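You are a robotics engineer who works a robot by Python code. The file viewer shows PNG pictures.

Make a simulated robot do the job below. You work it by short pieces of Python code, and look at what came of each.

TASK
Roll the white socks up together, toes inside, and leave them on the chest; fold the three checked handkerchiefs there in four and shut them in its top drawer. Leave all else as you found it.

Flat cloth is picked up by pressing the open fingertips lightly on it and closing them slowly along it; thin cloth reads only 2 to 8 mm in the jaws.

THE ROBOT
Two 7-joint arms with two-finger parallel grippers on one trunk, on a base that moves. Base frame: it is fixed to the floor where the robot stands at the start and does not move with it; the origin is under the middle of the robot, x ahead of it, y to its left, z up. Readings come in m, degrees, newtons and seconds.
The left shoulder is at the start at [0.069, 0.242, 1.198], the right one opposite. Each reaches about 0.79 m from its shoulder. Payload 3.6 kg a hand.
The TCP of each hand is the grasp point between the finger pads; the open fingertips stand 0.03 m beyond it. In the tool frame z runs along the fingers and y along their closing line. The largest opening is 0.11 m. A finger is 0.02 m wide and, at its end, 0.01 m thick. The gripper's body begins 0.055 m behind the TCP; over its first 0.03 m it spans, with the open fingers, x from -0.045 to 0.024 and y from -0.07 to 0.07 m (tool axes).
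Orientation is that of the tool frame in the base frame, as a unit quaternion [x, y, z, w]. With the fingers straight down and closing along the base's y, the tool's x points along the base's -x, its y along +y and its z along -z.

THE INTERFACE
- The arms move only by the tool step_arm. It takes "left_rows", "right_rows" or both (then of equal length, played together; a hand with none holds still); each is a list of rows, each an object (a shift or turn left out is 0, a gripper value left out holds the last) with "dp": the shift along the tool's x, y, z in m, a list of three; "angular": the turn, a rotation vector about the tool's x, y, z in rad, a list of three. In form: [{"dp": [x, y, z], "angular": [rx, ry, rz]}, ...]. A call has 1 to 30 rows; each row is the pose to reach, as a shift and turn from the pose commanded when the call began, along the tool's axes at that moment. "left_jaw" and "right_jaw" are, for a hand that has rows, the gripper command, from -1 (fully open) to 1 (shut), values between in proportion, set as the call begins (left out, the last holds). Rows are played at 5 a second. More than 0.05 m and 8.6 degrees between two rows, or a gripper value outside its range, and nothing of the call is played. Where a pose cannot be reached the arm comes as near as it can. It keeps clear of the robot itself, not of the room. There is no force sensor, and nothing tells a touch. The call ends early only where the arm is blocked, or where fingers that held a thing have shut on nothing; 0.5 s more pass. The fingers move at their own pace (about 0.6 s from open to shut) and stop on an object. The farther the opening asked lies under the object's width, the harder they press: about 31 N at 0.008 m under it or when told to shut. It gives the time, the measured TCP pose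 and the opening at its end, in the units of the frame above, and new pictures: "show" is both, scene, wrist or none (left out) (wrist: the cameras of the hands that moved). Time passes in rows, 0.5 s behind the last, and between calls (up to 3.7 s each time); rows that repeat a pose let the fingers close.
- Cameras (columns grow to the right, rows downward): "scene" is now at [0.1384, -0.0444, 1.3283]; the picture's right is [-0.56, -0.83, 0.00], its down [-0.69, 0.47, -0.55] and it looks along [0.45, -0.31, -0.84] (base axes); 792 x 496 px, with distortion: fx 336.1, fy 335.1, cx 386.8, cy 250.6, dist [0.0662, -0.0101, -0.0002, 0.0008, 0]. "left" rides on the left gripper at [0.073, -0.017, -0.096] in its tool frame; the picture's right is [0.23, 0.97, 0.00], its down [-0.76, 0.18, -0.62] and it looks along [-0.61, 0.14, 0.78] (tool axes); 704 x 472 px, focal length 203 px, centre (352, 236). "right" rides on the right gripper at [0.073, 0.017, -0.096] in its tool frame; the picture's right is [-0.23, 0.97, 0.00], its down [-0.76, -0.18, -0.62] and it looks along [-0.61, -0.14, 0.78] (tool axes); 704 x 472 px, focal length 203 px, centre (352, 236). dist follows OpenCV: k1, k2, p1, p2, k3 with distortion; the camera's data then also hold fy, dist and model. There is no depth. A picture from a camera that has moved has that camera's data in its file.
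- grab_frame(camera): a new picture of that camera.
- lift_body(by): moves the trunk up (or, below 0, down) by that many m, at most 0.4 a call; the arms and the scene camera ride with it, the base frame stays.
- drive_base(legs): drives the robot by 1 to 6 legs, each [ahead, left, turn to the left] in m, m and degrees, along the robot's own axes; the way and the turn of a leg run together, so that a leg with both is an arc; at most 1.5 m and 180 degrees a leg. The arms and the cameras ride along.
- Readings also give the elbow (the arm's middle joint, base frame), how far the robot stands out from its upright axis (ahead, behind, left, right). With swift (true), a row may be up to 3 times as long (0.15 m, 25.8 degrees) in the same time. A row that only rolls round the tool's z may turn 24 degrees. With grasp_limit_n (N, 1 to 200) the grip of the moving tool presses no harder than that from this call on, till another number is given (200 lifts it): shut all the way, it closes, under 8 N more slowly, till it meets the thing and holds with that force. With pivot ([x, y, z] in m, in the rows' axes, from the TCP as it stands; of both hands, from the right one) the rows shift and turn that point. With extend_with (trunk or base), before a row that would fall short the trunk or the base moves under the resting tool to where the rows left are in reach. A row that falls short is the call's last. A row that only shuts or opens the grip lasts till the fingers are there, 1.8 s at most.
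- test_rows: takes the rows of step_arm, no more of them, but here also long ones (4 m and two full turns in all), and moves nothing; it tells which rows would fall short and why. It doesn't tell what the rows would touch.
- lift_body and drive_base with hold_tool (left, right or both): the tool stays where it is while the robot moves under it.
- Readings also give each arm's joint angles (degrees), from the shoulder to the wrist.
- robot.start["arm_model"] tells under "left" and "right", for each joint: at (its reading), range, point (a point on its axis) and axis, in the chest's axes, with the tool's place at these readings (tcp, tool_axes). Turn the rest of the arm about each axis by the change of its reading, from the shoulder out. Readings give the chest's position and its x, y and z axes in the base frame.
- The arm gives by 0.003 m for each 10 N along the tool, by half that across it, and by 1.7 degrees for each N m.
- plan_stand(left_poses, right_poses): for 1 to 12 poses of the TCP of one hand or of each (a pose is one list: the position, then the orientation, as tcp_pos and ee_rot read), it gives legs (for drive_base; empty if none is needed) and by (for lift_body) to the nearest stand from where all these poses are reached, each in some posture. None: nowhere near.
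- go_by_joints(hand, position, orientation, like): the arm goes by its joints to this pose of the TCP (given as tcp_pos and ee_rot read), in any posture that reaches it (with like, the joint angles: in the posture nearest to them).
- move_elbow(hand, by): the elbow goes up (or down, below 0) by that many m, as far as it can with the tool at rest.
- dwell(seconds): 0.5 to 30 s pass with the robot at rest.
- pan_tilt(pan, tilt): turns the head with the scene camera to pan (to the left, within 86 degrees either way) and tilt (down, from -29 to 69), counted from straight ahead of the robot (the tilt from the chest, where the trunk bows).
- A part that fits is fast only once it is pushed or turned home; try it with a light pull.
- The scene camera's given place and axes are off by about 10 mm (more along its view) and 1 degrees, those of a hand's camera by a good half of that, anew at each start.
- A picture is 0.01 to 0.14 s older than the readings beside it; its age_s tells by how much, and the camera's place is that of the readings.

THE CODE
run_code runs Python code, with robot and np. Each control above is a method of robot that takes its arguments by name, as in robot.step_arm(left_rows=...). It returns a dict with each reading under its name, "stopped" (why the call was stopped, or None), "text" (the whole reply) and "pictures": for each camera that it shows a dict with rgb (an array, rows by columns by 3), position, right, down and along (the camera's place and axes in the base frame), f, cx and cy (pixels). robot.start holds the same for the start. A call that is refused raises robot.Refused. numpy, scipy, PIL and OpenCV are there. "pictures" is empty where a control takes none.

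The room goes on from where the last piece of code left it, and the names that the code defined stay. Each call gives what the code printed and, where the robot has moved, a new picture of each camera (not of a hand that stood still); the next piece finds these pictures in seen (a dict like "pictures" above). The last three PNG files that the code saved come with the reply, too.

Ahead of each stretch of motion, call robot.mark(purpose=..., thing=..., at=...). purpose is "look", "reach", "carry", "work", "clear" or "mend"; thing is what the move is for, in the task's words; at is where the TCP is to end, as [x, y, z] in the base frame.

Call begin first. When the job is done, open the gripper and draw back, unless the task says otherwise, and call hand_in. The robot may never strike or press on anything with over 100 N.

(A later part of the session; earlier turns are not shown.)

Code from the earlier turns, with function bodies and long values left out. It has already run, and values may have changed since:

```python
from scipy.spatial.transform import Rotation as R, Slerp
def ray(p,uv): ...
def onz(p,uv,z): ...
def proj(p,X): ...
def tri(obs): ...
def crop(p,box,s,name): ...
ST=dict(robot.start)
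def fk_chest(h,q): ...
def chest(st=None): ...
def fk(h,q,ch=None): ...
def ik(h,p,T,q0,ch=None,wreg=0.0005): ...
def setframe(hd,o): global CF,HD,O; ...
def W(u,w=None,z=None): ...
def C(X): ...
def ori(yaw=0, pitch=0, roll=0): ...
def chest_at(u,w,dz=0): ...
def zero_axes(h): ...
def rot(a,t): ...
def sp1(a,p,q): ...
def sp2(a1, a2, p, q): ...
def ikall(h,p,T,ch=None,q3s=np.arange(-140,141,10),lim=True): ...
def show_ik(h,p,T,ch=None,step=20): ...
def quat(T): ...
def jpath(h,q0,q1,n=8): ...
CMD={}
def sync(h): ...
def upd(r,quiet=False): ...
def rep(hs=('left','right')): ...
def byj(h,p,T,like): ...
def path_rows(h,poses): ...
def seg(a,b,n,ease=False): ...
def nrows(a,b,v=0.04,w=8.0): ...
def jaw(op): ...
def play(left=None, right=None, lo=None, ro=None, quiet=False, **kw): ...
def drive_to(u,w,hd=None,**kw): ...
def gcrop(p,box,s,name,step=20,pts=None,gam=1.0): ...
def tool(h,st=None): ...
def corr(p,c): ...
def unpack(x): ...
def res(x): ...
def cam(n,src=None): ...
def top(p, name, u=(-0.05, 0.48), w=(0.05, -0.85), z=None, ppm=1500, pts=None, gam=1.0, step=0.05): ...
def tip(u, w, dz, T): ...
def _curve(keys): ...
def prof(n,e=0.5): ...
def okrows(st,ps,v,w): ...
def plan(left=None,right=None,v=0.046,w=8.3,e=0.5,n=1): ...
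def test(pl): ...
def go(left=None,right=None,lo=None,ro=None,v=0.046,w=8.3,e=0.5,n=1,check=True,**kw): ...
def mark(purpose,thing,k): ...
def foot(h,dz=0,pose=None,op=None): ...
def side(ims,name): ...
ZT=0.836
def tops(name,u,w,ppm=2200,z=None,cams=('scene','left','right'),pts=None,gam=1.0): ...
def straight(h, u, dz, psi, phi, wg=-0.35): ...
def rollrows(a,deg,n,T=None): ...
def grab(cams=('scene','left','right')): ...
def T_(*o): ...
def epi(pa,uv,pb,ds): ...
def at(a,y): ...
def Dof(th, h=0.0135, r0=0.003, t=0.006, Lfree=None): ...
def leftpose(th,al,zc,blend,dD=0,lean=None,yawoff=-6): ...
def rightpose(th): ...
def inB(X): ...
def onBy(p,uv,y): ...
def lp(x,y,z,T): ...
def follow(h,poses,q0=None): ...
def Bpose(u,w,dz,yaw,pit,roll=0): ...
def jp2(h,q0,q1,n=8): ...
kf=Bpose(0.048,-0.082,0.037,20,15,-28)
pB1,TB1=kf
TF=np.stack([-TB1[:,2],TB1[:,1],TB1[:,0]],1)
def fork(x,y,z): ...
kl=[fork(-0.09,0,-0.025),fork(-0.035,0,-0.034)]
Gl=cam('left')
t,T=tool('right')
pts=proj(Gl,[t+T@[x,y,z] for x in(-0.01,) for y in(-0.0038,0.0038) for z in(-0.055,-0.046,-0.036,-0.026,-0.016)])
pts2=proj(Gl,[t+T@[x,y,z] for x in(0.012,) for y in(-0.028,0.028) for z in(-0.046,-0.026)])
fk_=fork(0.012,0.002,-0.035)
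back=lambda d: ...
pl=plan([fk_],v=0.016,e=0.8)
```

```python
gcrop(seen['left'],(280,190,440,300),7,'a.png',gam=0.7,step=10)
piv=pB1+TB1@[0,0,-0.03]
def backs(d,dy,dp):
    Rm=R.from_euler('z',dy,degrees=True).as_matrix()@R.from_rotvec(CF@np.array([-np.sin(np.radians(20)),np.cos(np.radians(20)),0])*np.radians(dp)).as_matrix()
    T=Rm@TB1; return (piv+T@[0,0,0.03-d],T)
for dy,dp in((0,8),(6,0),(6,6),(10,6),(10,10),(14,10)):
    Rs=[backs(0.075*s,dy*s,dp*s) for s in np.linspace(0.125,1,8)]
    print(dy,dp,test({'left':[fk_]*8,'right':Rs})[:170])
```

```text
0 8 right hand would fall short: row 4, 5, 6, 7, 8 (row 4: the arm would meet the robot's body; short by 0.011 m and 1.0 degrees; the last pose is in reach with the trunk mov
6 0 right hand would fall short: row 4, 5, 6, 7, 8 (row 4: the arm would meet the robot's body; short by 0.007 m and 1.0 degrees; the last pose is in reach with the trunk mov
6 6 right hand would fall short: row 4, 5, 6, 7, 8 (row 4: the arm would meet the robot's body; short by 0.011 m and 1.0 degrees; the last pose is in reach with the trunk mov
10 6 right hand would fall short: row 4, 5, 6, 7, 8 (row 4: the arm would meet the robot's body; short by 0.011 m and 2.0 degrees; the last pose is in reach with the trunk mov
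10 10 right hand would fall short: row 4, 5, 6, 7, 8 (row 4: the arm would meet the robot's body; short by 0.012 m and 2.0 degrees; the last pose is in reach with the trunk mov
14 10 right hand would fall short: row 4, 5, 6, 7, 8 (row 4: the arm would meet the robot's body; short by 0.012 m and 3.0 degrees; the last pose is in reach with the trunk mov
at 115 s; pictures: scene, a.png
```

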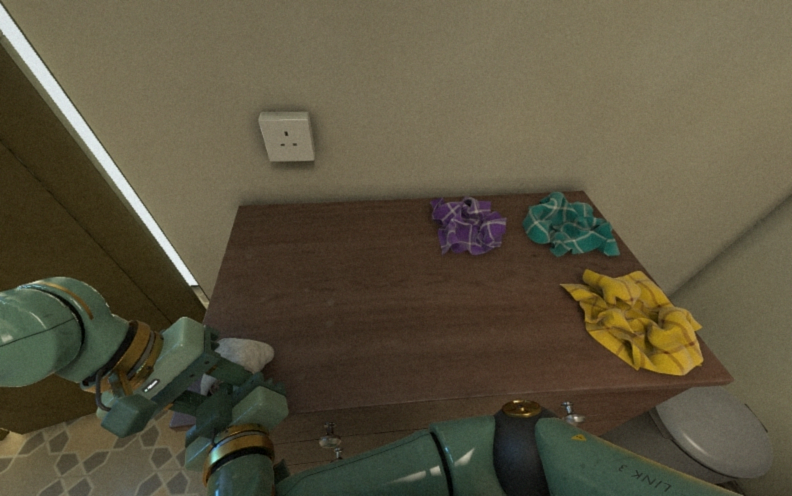

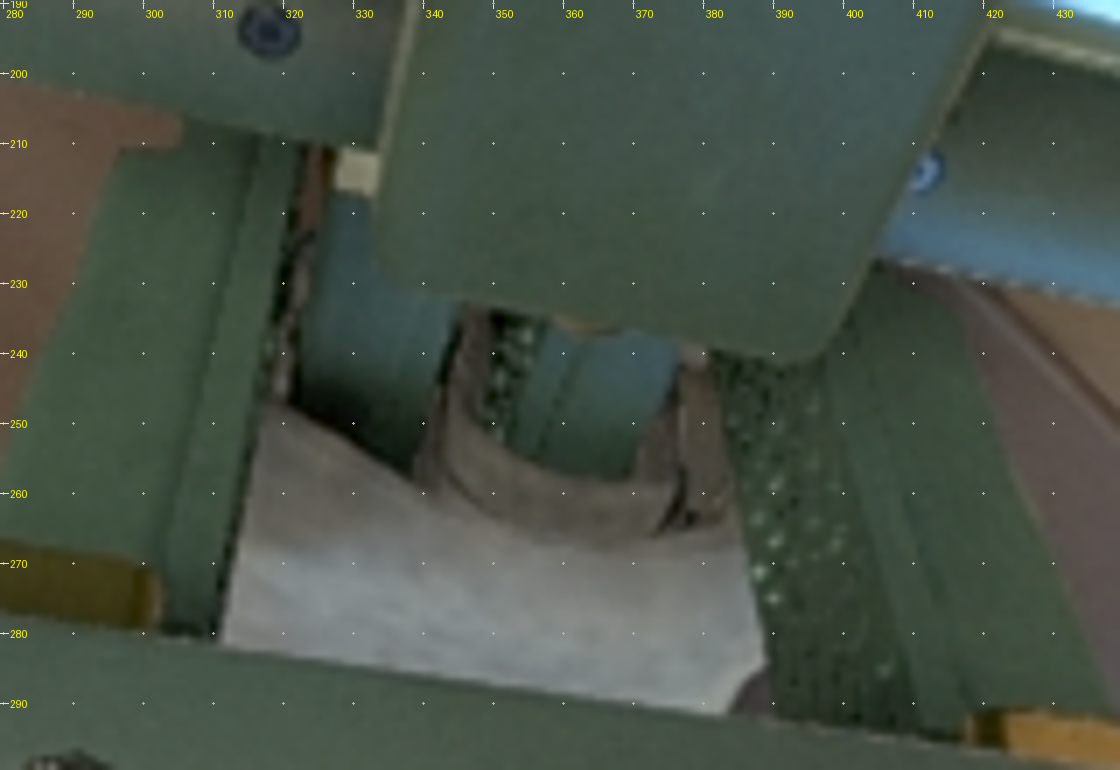

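```python
hz=TB1[:,2].copy();hz[2]=0;hz/=np.linalg.norm(hz)
def strip(s):
    # s: relative travel along the right fingers; the left takes 55 % of it, level
    f=0.55*s*hz*0.966
    return (fk_[0]+f,TF),(pB1+f-s*TB1[:,2],TB1)
P_=[strip(s) for s in np.linspace(0.009,0.066,8)]
print(test({'left':[a for a,b in P_],'right':[b for a,b in P_]}))
P_=[strip(s) for s in np.linspace(0.005,0.032,6)]
mark('work','white socks',strip(0.066)[1])
play([a for a,b in P_],[b for a,b in P_])
```

```text
right hand would fall short: row 8 (row 8: the arm would meet the robot's body; short by 0.004 m and 0.0 degrees; the last pose is in reach with the trunk moved by 0.05 m; with extend_with the robot looks for a place from which the rows are in reach)
left err [-0.0001 -0.0002  0.0002] deg 0.3
right err [ 0.0004 -0.0001 -0.0003] deg 0.3
left C [ 0.0322 -0.077   0.8967] z [-0.06 -0.52 -0.85] y [-0.41  0.79 -0.45] open 0.0414 q [ 53  62 -66 124 106 -74  98]
right C [ 0.0354 -0.0868  0.881 ] z [ 0.91  0.33 -0.26] y [-0.42  0.79 -0.45] open 0.0076 q [  40   -5  -98   94  -10 -100   87]
t 116.3 chest [0.1824, -0.2216, 1.2012]
at 116 s; pictures: scene, right, left
```

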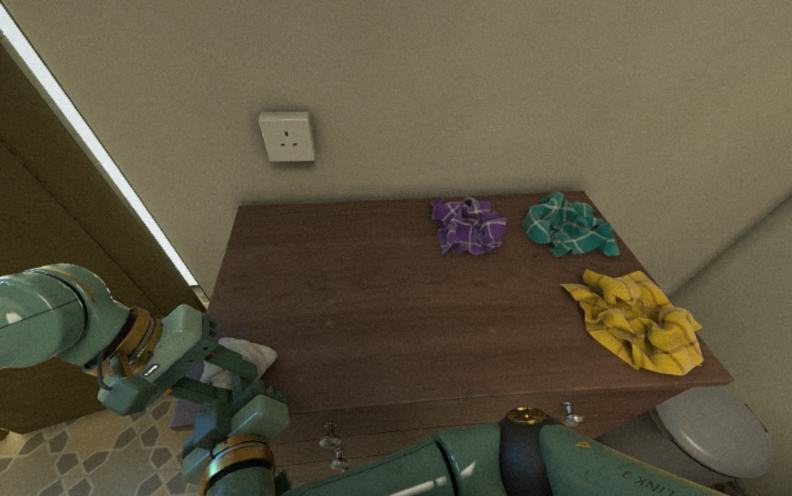

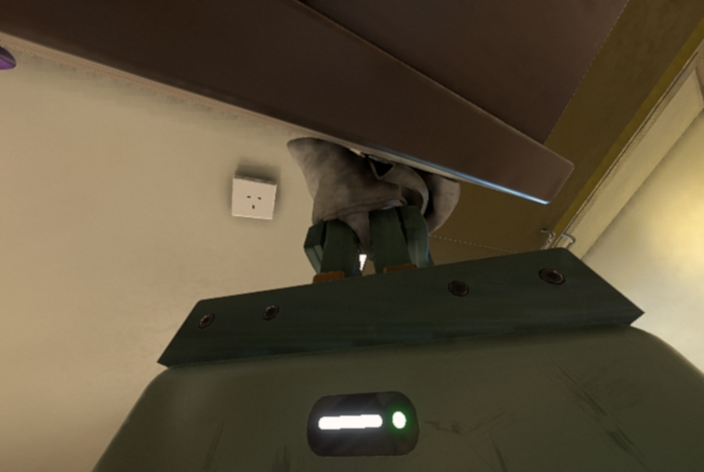

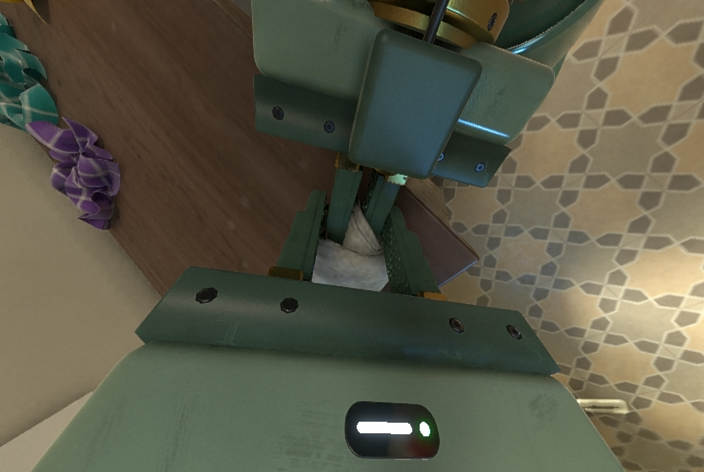

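```python
gcrop(seen['left'],(280,160,440,300),7,'a.png',gam=0.7,step=10);gcrop(seen['right'],(270,120,480,290),5.5,'b.png',gam=0.55)
```

```text
at 116 s; pictures: a.png, b.png
```

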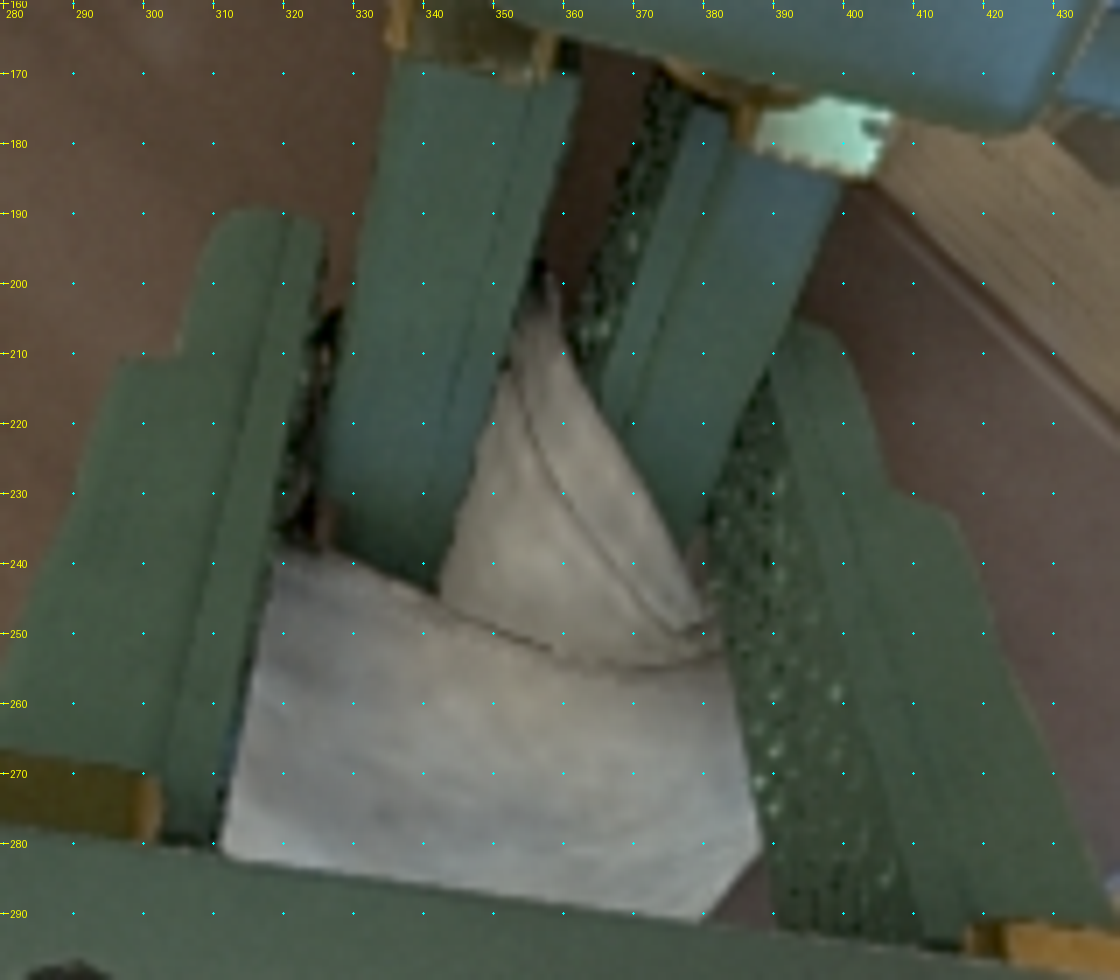

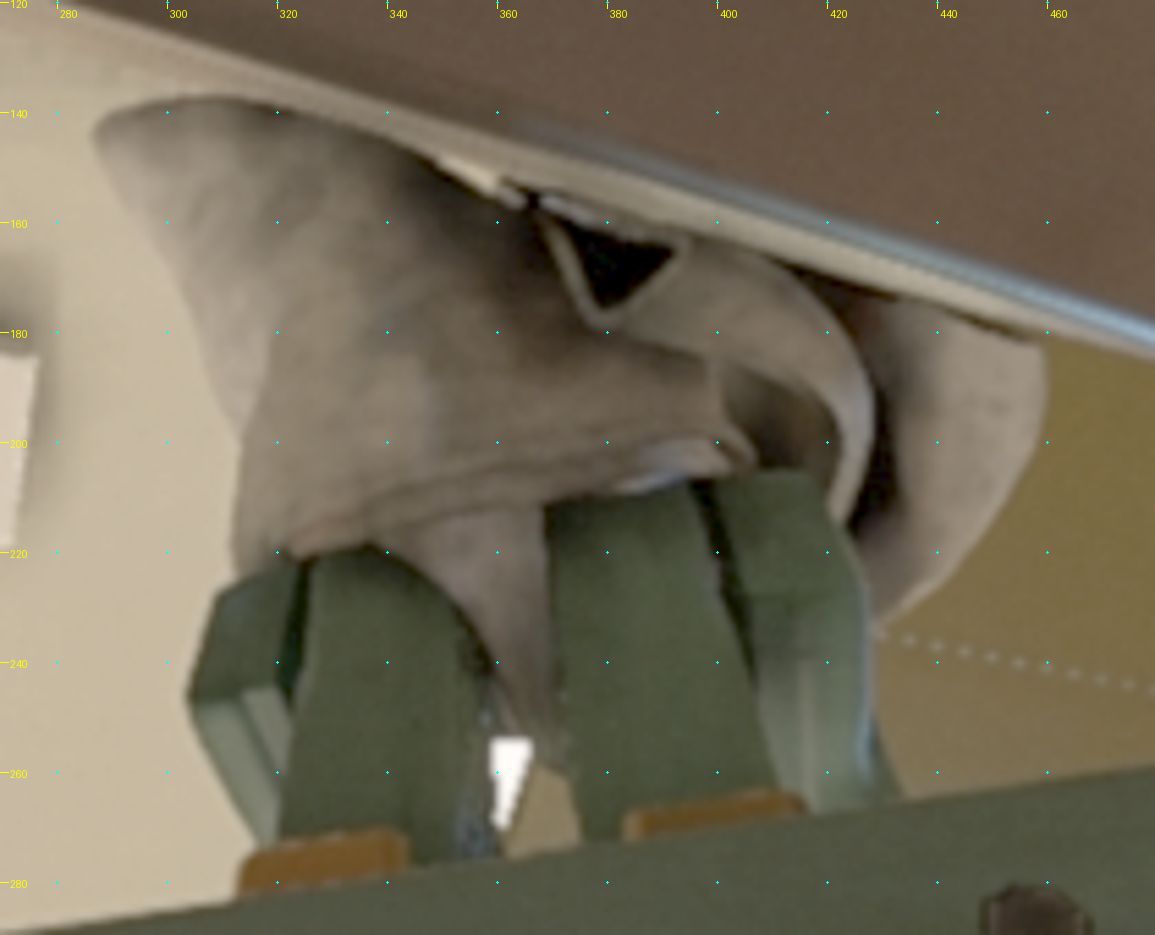

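```python
def strip2(s):
    a0,b0=strip(0.032); d=s-0.032; f=0.7*d*hz*0.966
    return (a0[0]+f,TF),(b0[0]+f-d*TB1[:,2],TB1)
P_=[strip2(s) for s in (0.032,0.032,0.036,0.040,0.044,0.048)]
play([a for a,b in P_],[b for a,b in P_],lo=0.0445,ro=0.0135,grasp_limit_n=200)
G=grab(('left','right'))
gcrop(G['left'],(280,160,440,300),7,'a.png',gam=0.7,step=10);gcrop(G['right'],(270,120,480,290),5.5,'b.png',gam=0.55)
```

```text
left err [-0.0007  0.0001 -0.0002] deg 0.3
right err [ 0.0001  0.0005 -0.    ] deg 0.3
left C [ 0.0418 -0.073   0.8963] z [-0.06 -0.52 -0.85] y [-0.42  0.79 -0.45] open 0.0444 q [ 53  61 -66 122 107 -75  96]
right C [ 0.0307 -0.0879  0.8854] z [ 0.91  0.33 -0.26] y [-0.41  0.79 -0.46] open 0.0136 q [  40   -5  -98   95  -11 -101   86]
t 118.2 chest [0.1824, -0.2216, 1.2012]
at 118 s; pictures: scene, right, left, a.png, b.png
```

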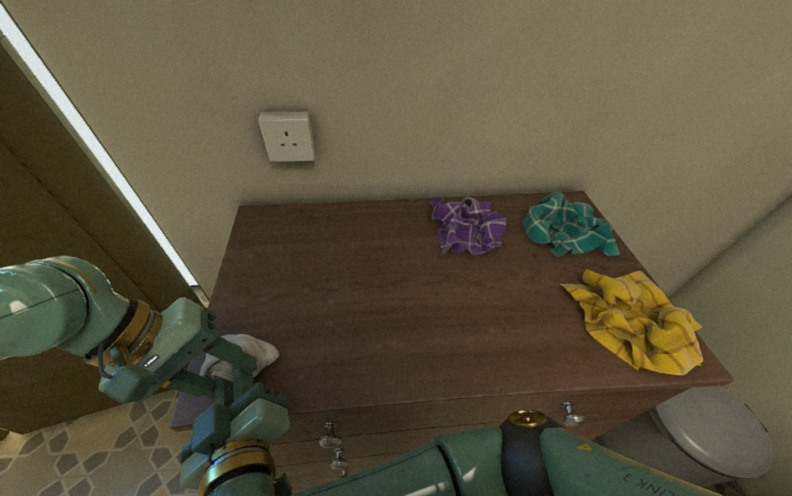

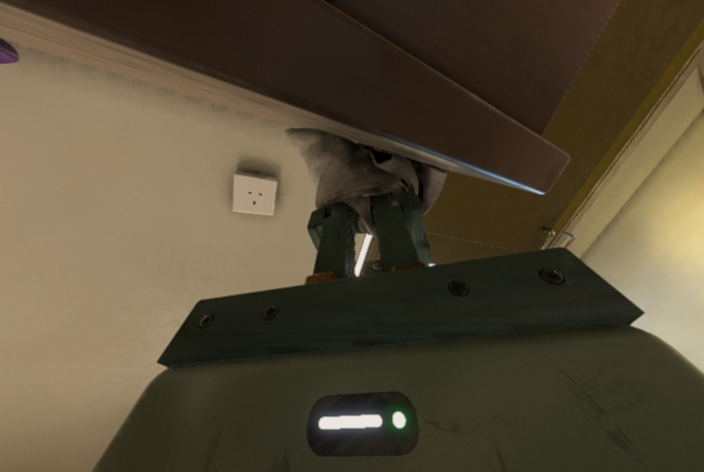

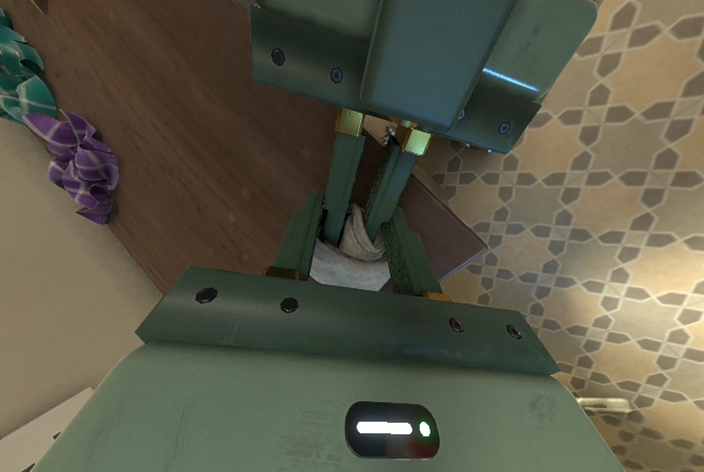

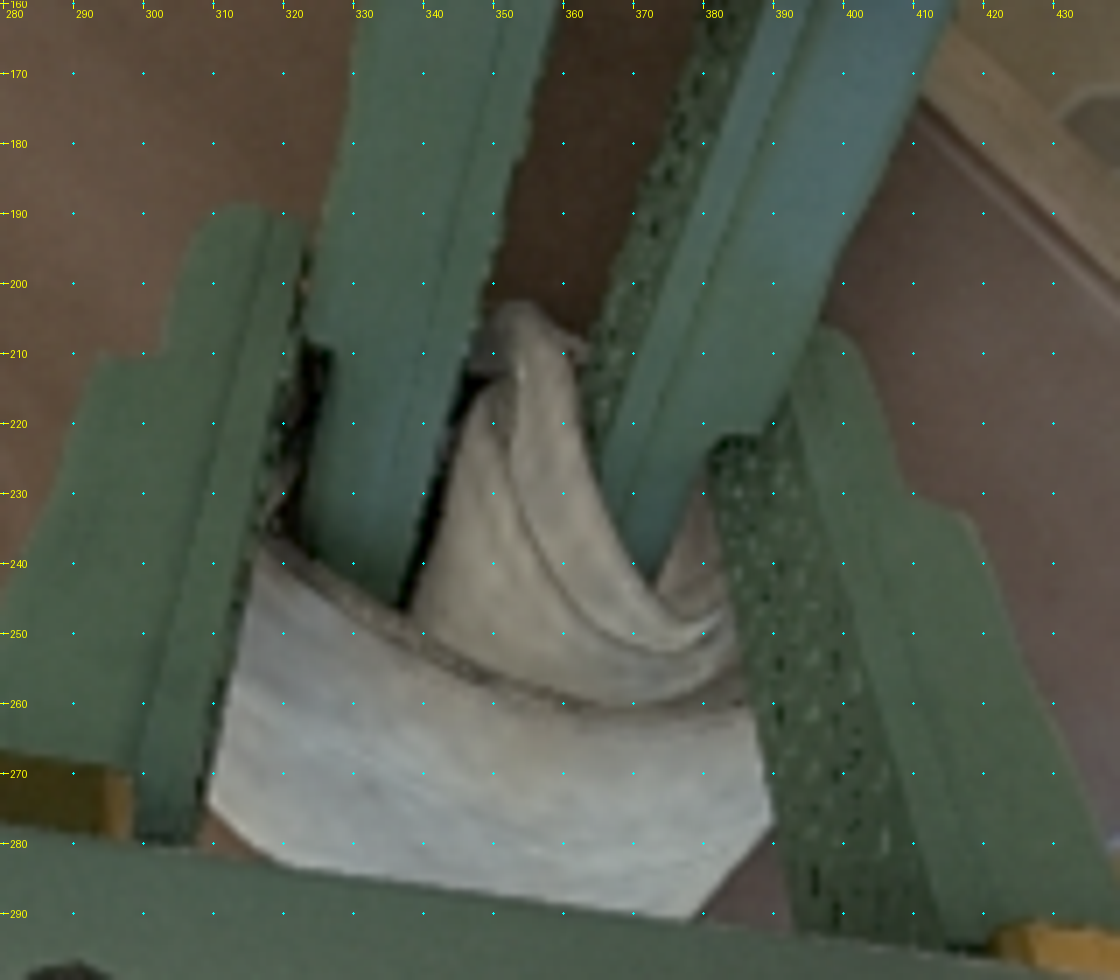

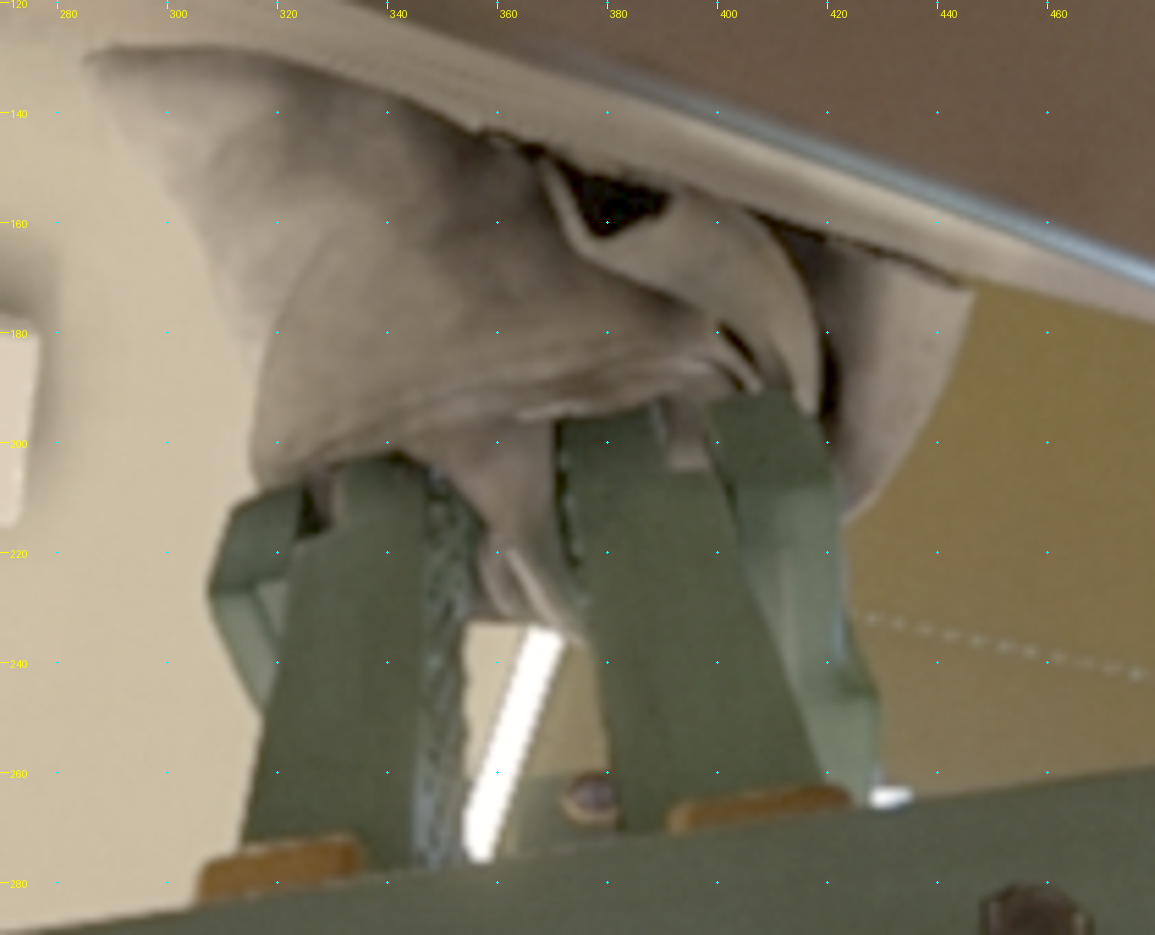

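```python
def strip3(s):
    a0,b0=strip2(0.048); d=s-0.048; f=0.78*d*hz*0.966
    return (a0[0]+f,TF),(b0[0]+f-d*TB1[:,2],TB1)
P_=[strip3(s) for s in np.linspace(0.053,0.085,6)]
t_=test({'left':[a for a,b in P_],'right':[b for a,b in P_]});print(t_)
play([a for a,b in P_],[b for a,b in P_])
G=grab(('left','right'))
gcrop(G['left'],(280,140,440,300),6,'a.png',gam=0.7,step=10);gcrop(G['right'],(270,90,480,260),5.5,'b.png',gam=0.55)
```

```text
right hand would fall short: row 5, 6 (row 5: the arm would meet the robot's body; short by 0.003 m and 0.0 degrees; the last pose is in reach with the trunk moved by 0.05 m; with extend_with the robot looks for a place from which the rows are in reach)
left err [-0.0048 -0.0008  0.0002] deg 0.4
right err [ 0.0032  0.0017 -0.0044] deg 0.4
left C [ 0.064  -0.0644  0.8967] z [-0.06 -0.52 -0.85] y [-0.42  0.79 -0.45] open 0.0444 q [ 55  60 -65 117 111 -77  93]
right C [ 0.0264 -0.0893  0.8906] z [ 0.91  0.33 -0.26] y [-0.41  0.79 -0.46] open 0.0136 q [  39   -5  -97   97  -11 -102   86]
t 119.6 chest [0.1825, -0.2216, 1.2012]
at 120 s; pictures: scene, right, left, a.png, b.png
```

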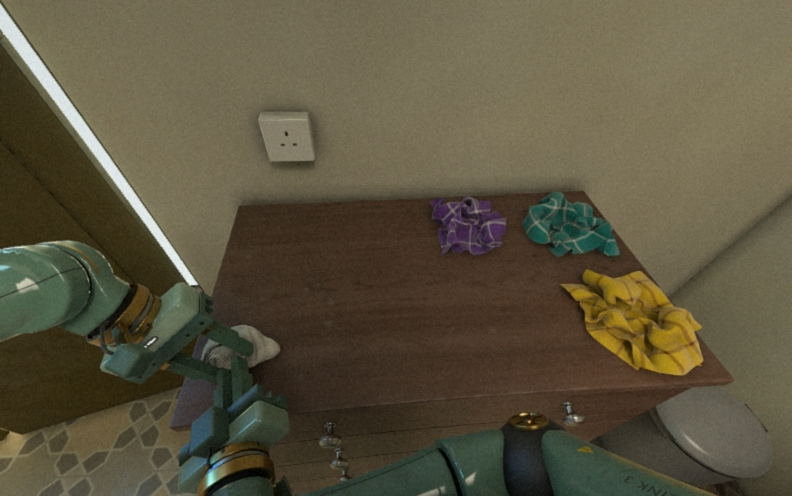

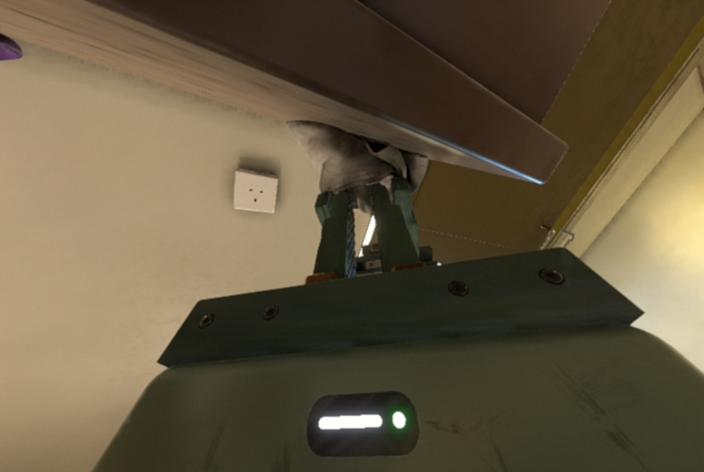

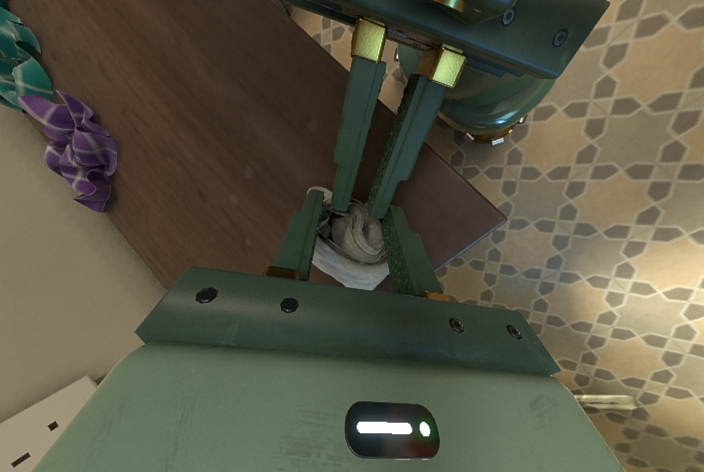

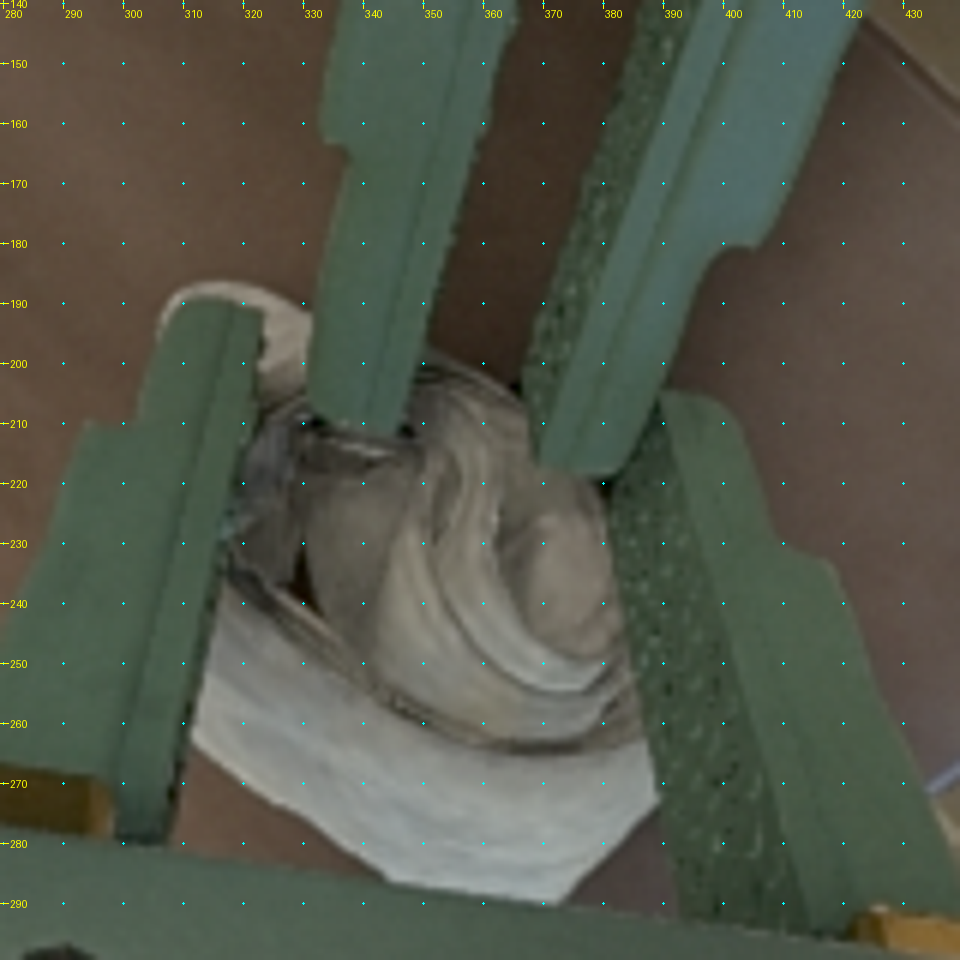

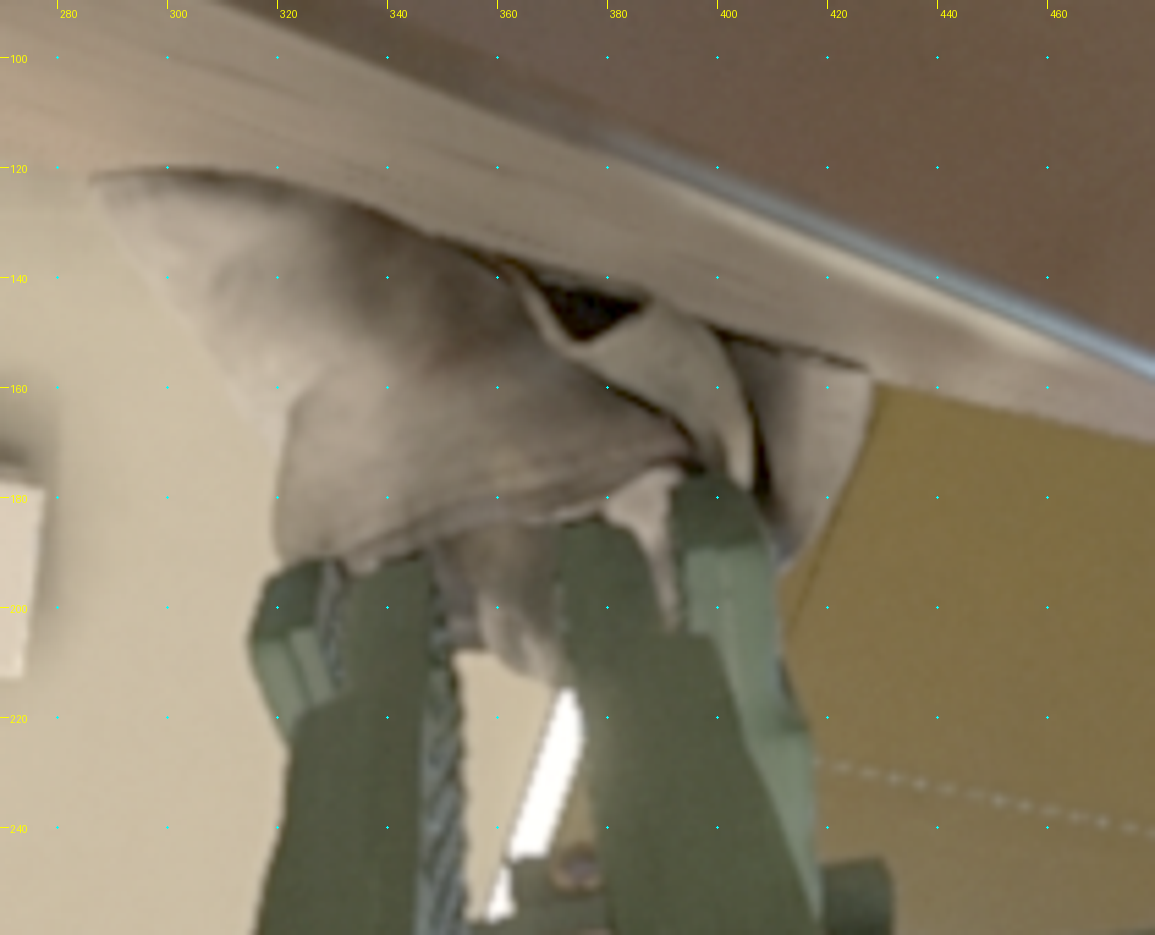

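```python
for h in('left','right'): sync(h)
a=CMD['left']
k=[(a[0]-0.05*a[1][:,2],a[1]),tip(0.10,-0.03,0.15,ori(10,-5,-12))]
mark('clear','white socks',k[-1])
pl=plan(k,v=0.03);print(test(pl))
play([a]+pl['left'],None,lo=0.075)
G=grab(('right',));gcrop(G['right'],(260,90,480,260),5.5,'b.png',gam=0.55)
```

```text
every row is in reach
left err [-0.0004  0.0008 -0.    ] deg 0.4
left C [ 0.101  -0.0226  1.0152] z [-0.04 -0.22 -0.97] y [-0.19  0.96 -0.21] open 0.0755 q [  80   58  -68  116  130 -111  104]
t 121.9 chest [0.1826, -0.2216, 1.2011]
at 122 s; pictures: scene, left, b.png
```

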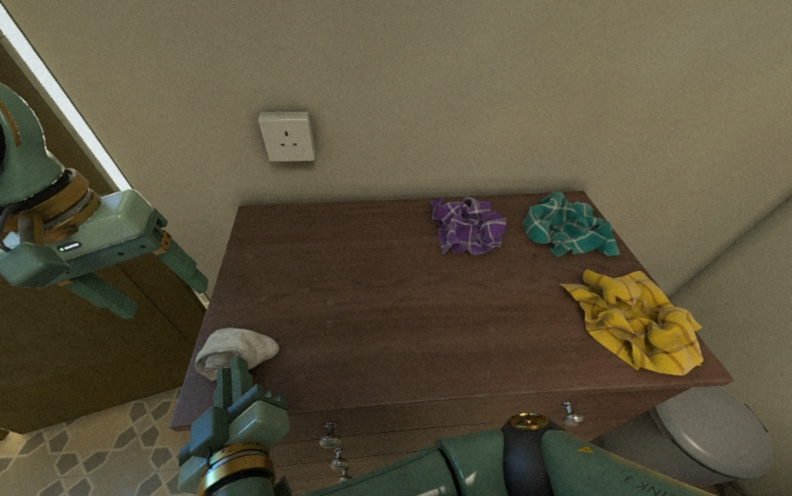

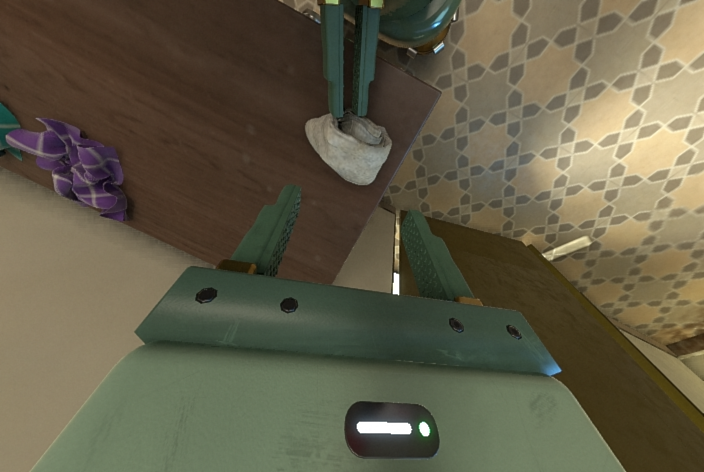

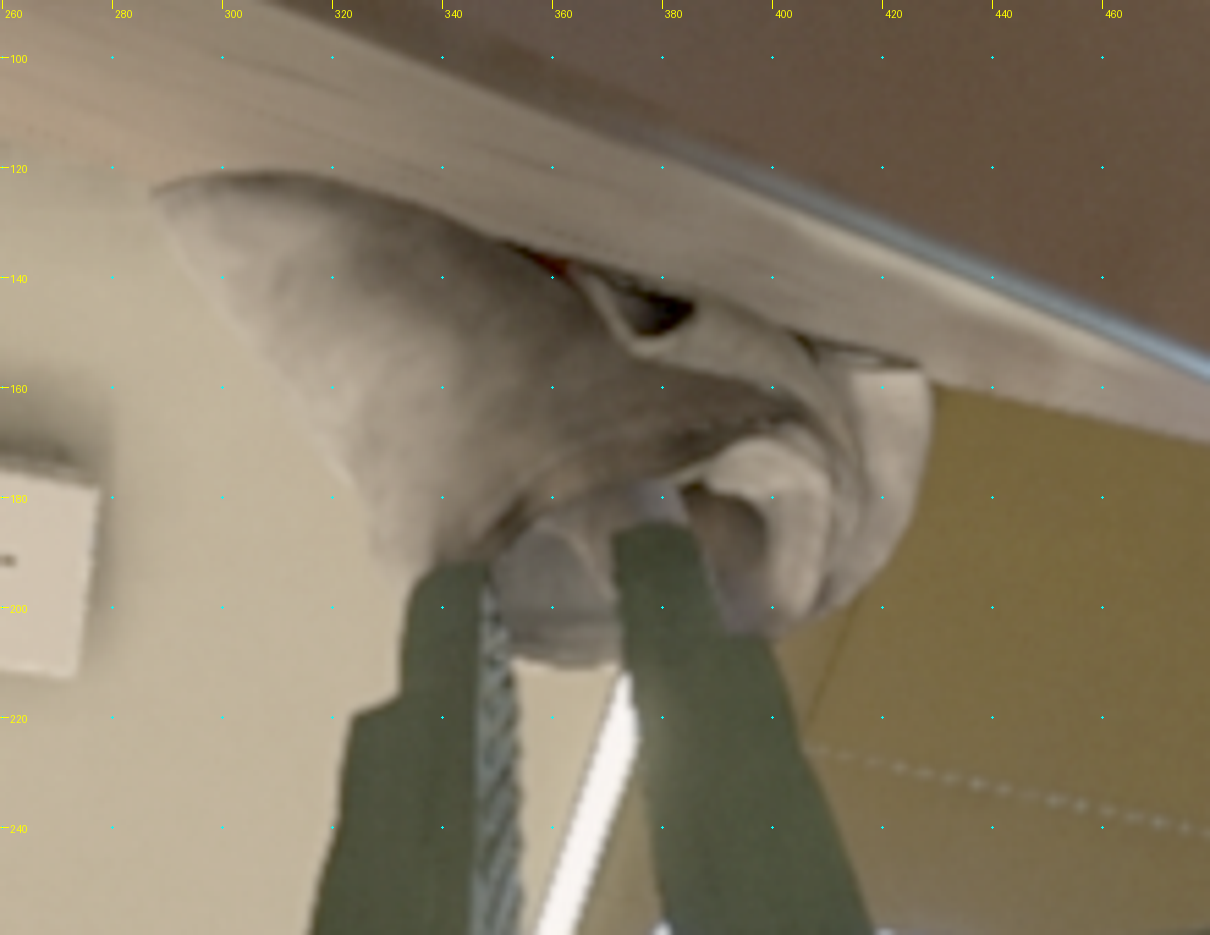

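```python
gcrop(seen['left'],(285,70,425,200),8,'a.png',gam=0.8,step=10);gcrop(seen['scene'],(170,305,300,410),8,'c.png',gam=0.8,step=10)
Gs,Gl=cam('scene'),cam('left')
T_((Gs,(279,348)),(Gl,(306,125)))
T_((Gs,(196,364)),(Gl,(391,143)))
T_((Gs,(228,328)),(Gl,(358,185)))
T_((Gs,(222,351)),(Gl,(360,143)))
```

```text
C [ 0.094 -0.129  0.839] B [0.001 0.212 0.24 ] [array([ 0.2, -0.4]), array([ 0.3, -0.3])]
C [ 0.065 -0.025  0.867] B [-0.054  0.294  0.293] [array([-1.1,  1.1]), array([-1.5,  0.8])]
C [ 0.14  -0.039  0.828] B [-0.031  0.224  0.336] [array([-0.9,  1.5]), array([-1.4,  1.1])]
C [ 0.081 -0.056  0.868] B [-0.048  0.264  0.276] [array([-0.9,  1.2]), array([-1.4,  1. ])]
at 122 s; pictures: a.png, c.png
```

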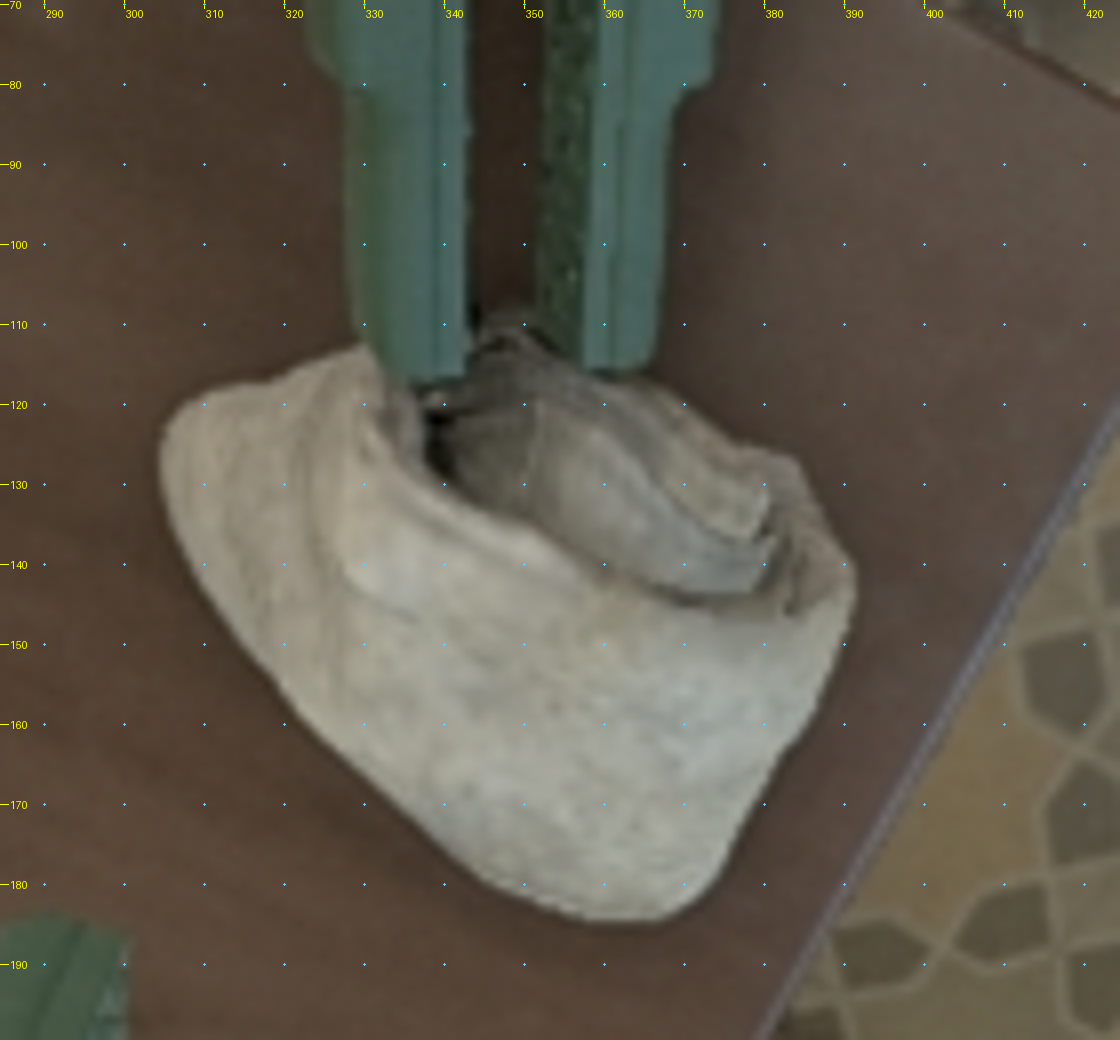

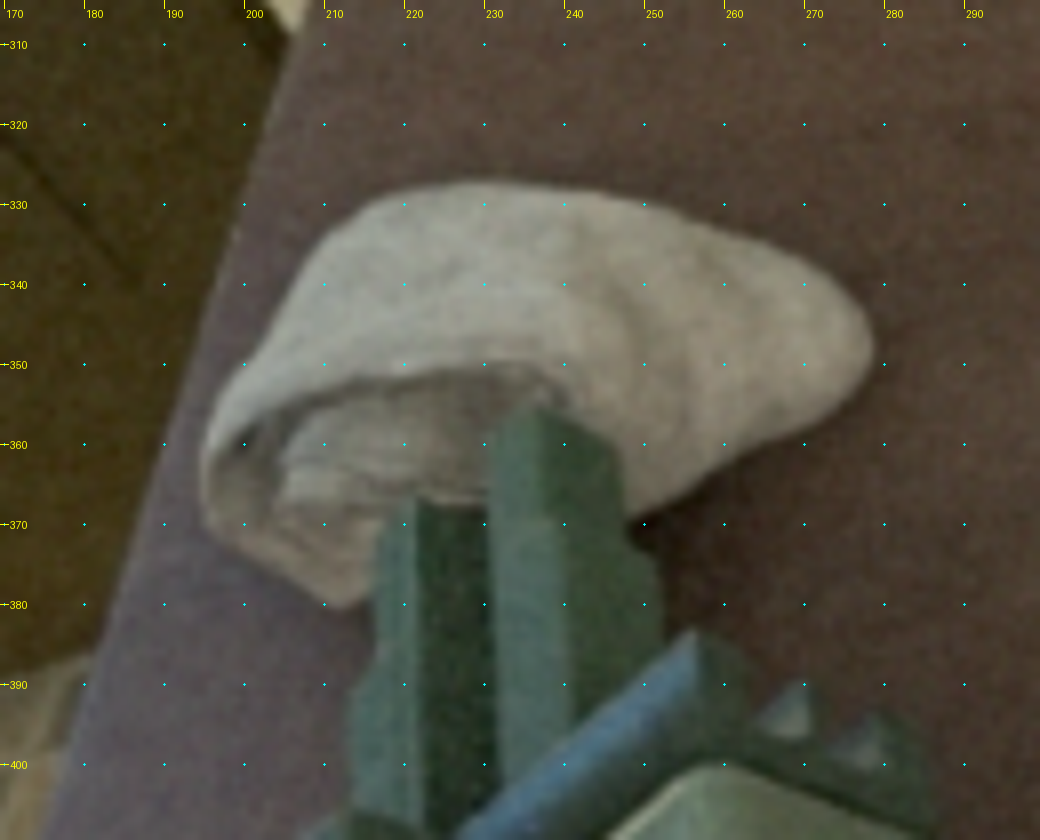

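```python
a=CMD['right']
k=[(a[0]+np.array([0,0,0.035]),a[1]),Bpose(0.07,-0.17,0.15,20,32,-12),Bpose(0.16,-0.34,0.19,12,60,0),tip(0.25,-0.49,0.15,ori(0,8))]
pl=plan(None,k,v=0.04);t_=test(pl);print(len(pl['right']),t_)
if t_.startswith('every'):
    mark('reach','purple handkerchief',k[-1]); play(None,pl['right'],ro=0.05)
```

```text
18 right hand would fall short: row 1, 2, 3, 4, 5, 6, 7, 8, 9, 10, 11, 12, 13, 14, 15, 16, 17, 18 (row 1: the arm would meet the robot's body; short by 0.019 m and 0.0 degrees; another posture of the arm reaches the last pose; with extend_with the robot looks for a place from which the rows are in reach)
at 122 s; pictures: scene
```

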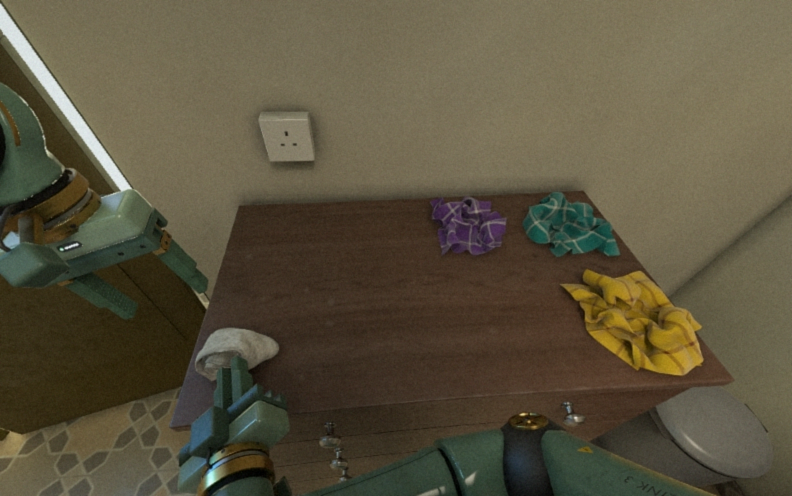

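```python
a=CMD['right']; tp=a[0]+0.03*a[1][:,2]; print(C(tp))
def Btip(u,w,dz,yaw,pit,roll=0):
    T=Bpose(0,0,0,yaw,pit,roll)[1]; return tip(u,w,dz,T)
c=C(tp); dz0=c[2]-ZT
cands={'pitch':[Btip(c[0],c[1],dz0+0.012,20,32,-28),Btip(c[0]+0.01,c[1]-0.02,dz0+0.05,20,48,-20)],
'right':[Btip(c[0],c[1]-0.03,dz0+0.005,20,22,-28),Btip(c[0]+0.02,c[1]-0.08,dz0+0.04,20,40,-20)],
'yaw':[Btip(c[0],c[1]-0.005,dz0+0.012,30,28,-28),Btip(c[0]+0.01,c[1]-0.03,dz0+0.05,35,45,-20)],
'fwd':[Btip(c[0]+0.008,c[1],dz0+0.02,20,24,-28),Btip(c[0]+0.035,c[1]-0.02,dz0+0.06,20,40,-20)]}
for n_,k in cands.items():
    print(n_,test(plan(None,k+[Btip(0.17,-0.3,0.16,12,68,0),tip(0.25,-0.49,0.15,ori(0,8))],v=0.04))[:200])
```

```text
[ 0.0537 -0.0795  0.8829]
pitch right hand would fall short: row 1, 2, 3, 4, 5, 6, 7, 8, 9, 10, 11, 12, 13, 14, 15, 16, 17, 18, 19, 20, 21, 22, 23 (row 1: the arm would meet the robot's body; short by 0.002 m and 3.0 degrees; anothe
right right hand would fall short: row 1, 2, 3, 4, 5, 6, 7, 8, 9, 10, 11, 12, 13, 14, 15, 16, 17, 18 (row 1: the arm would meet the robot's body; short by 0.016 m and 3.0 degrees; another posture of the arm
yaw right hand would fall short: row 1, 2, 3, 4, 5, 6, 7, 8, 9, 10, 11, 12, 13, 14, 15, 16, 17, 18, 19, 20, 21 (row 1: the arm would meet the robot's body; short by 0.002 m and 3.0 degrees; another postur
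fwd right hand would fall short: row 1, 2, 3, 4, 5, 6, 7, 8, 9, 10, 11, 12, 13, 14, 15, 16, 17, 18, 19, 20, 21 (row 1: the arm would meet the robot's body; short by 0.008 m and 3.0 degrees; another postur
at 122 s; pictures: scene
```

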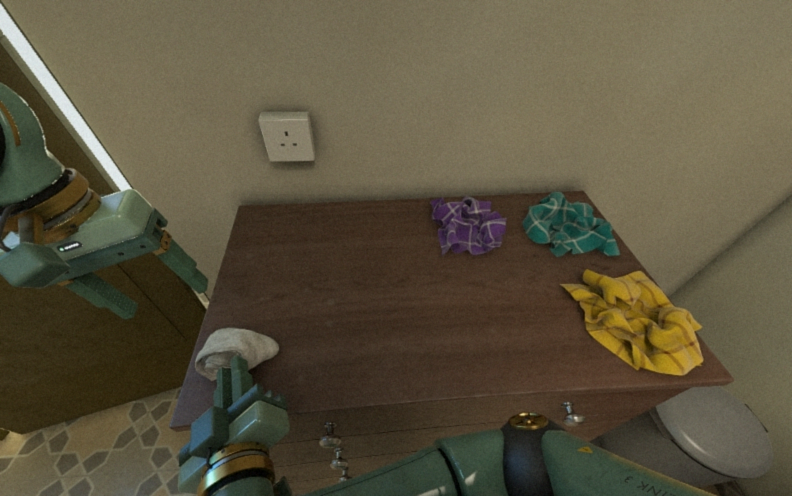

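```python
mark('clear','white socks',Btip(0.06,-0.10,0.10,20,45))
r=robot.move_elbow(hand='right',by=0.08);upd(r);sync('right');print(ST['right_elbow'])
for n_,k in cands.items():
    print(n_,test(plan(None,k+[Btip(0.17,-0.3,0.16,12,68,0),tip(0.25,-0.49,0.15,ori(0,8))],v=0.04))[:200])
```

```text
left C [ 0.1006 -0.0229  1.0157] z [-0.04 -0.22 -0.97] y [-0.19  0.96 -0.21] open 0.0755 q [  80   58  -68  116  130 -111  104]
right C [ 0.0264 -0.0895  0.8907] z [ 0.91  0.33 -0.25] y [-0.41  0.79 -0.46] open 0.0136 q [  42   -6 -100   97   -7 -105   89]
t 122.6 chest [0.1824, -0.2216, 1.2009]
[0.3181, -0.447, 0.941]
pitch right hand would fall short: row 2, 3, 4, 5, 6, 7, 8, 9, 10, 11, 12, 13, 14, 15, 16, 17, 18, 19, 20, 21, 22, 23, 24 (row 2: the arm would meet the robot's body; short by 0.005 m and 6.0 degrees; anoth
right right hand would fall short: row 1, 2, 3, 4, 5, 6, 7, 8, 9, 10, 11, 12, 13, 14, 15, 16, 17, 18 (row 1: the arm would meet the robot's body; short by 0.015 m and 3.0 degrees; another posture of the arm
yaw right hand would fall short: row 1, 2, 3, 4, 5, 6, 7, 8, 9, 10, 11, 12, 13, 14, 15, 16, 17, 18, 19, 20, 21 (row 1: the arm would meet the robot's body; short by 0.002 m and 3.0 degrees; another postur
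fwd right hand would fall short: row 1, 2, 3, 4, 5, 6, 7, 8, 9, 10, 11, 12, 13, 14, 15, 16, 17, 18, 19, 20, 21 (row 1: the arm would meet the robot's body; short by 0.008 m and 3.0 degrees; another postur
at 123 s; pictures: scene
```

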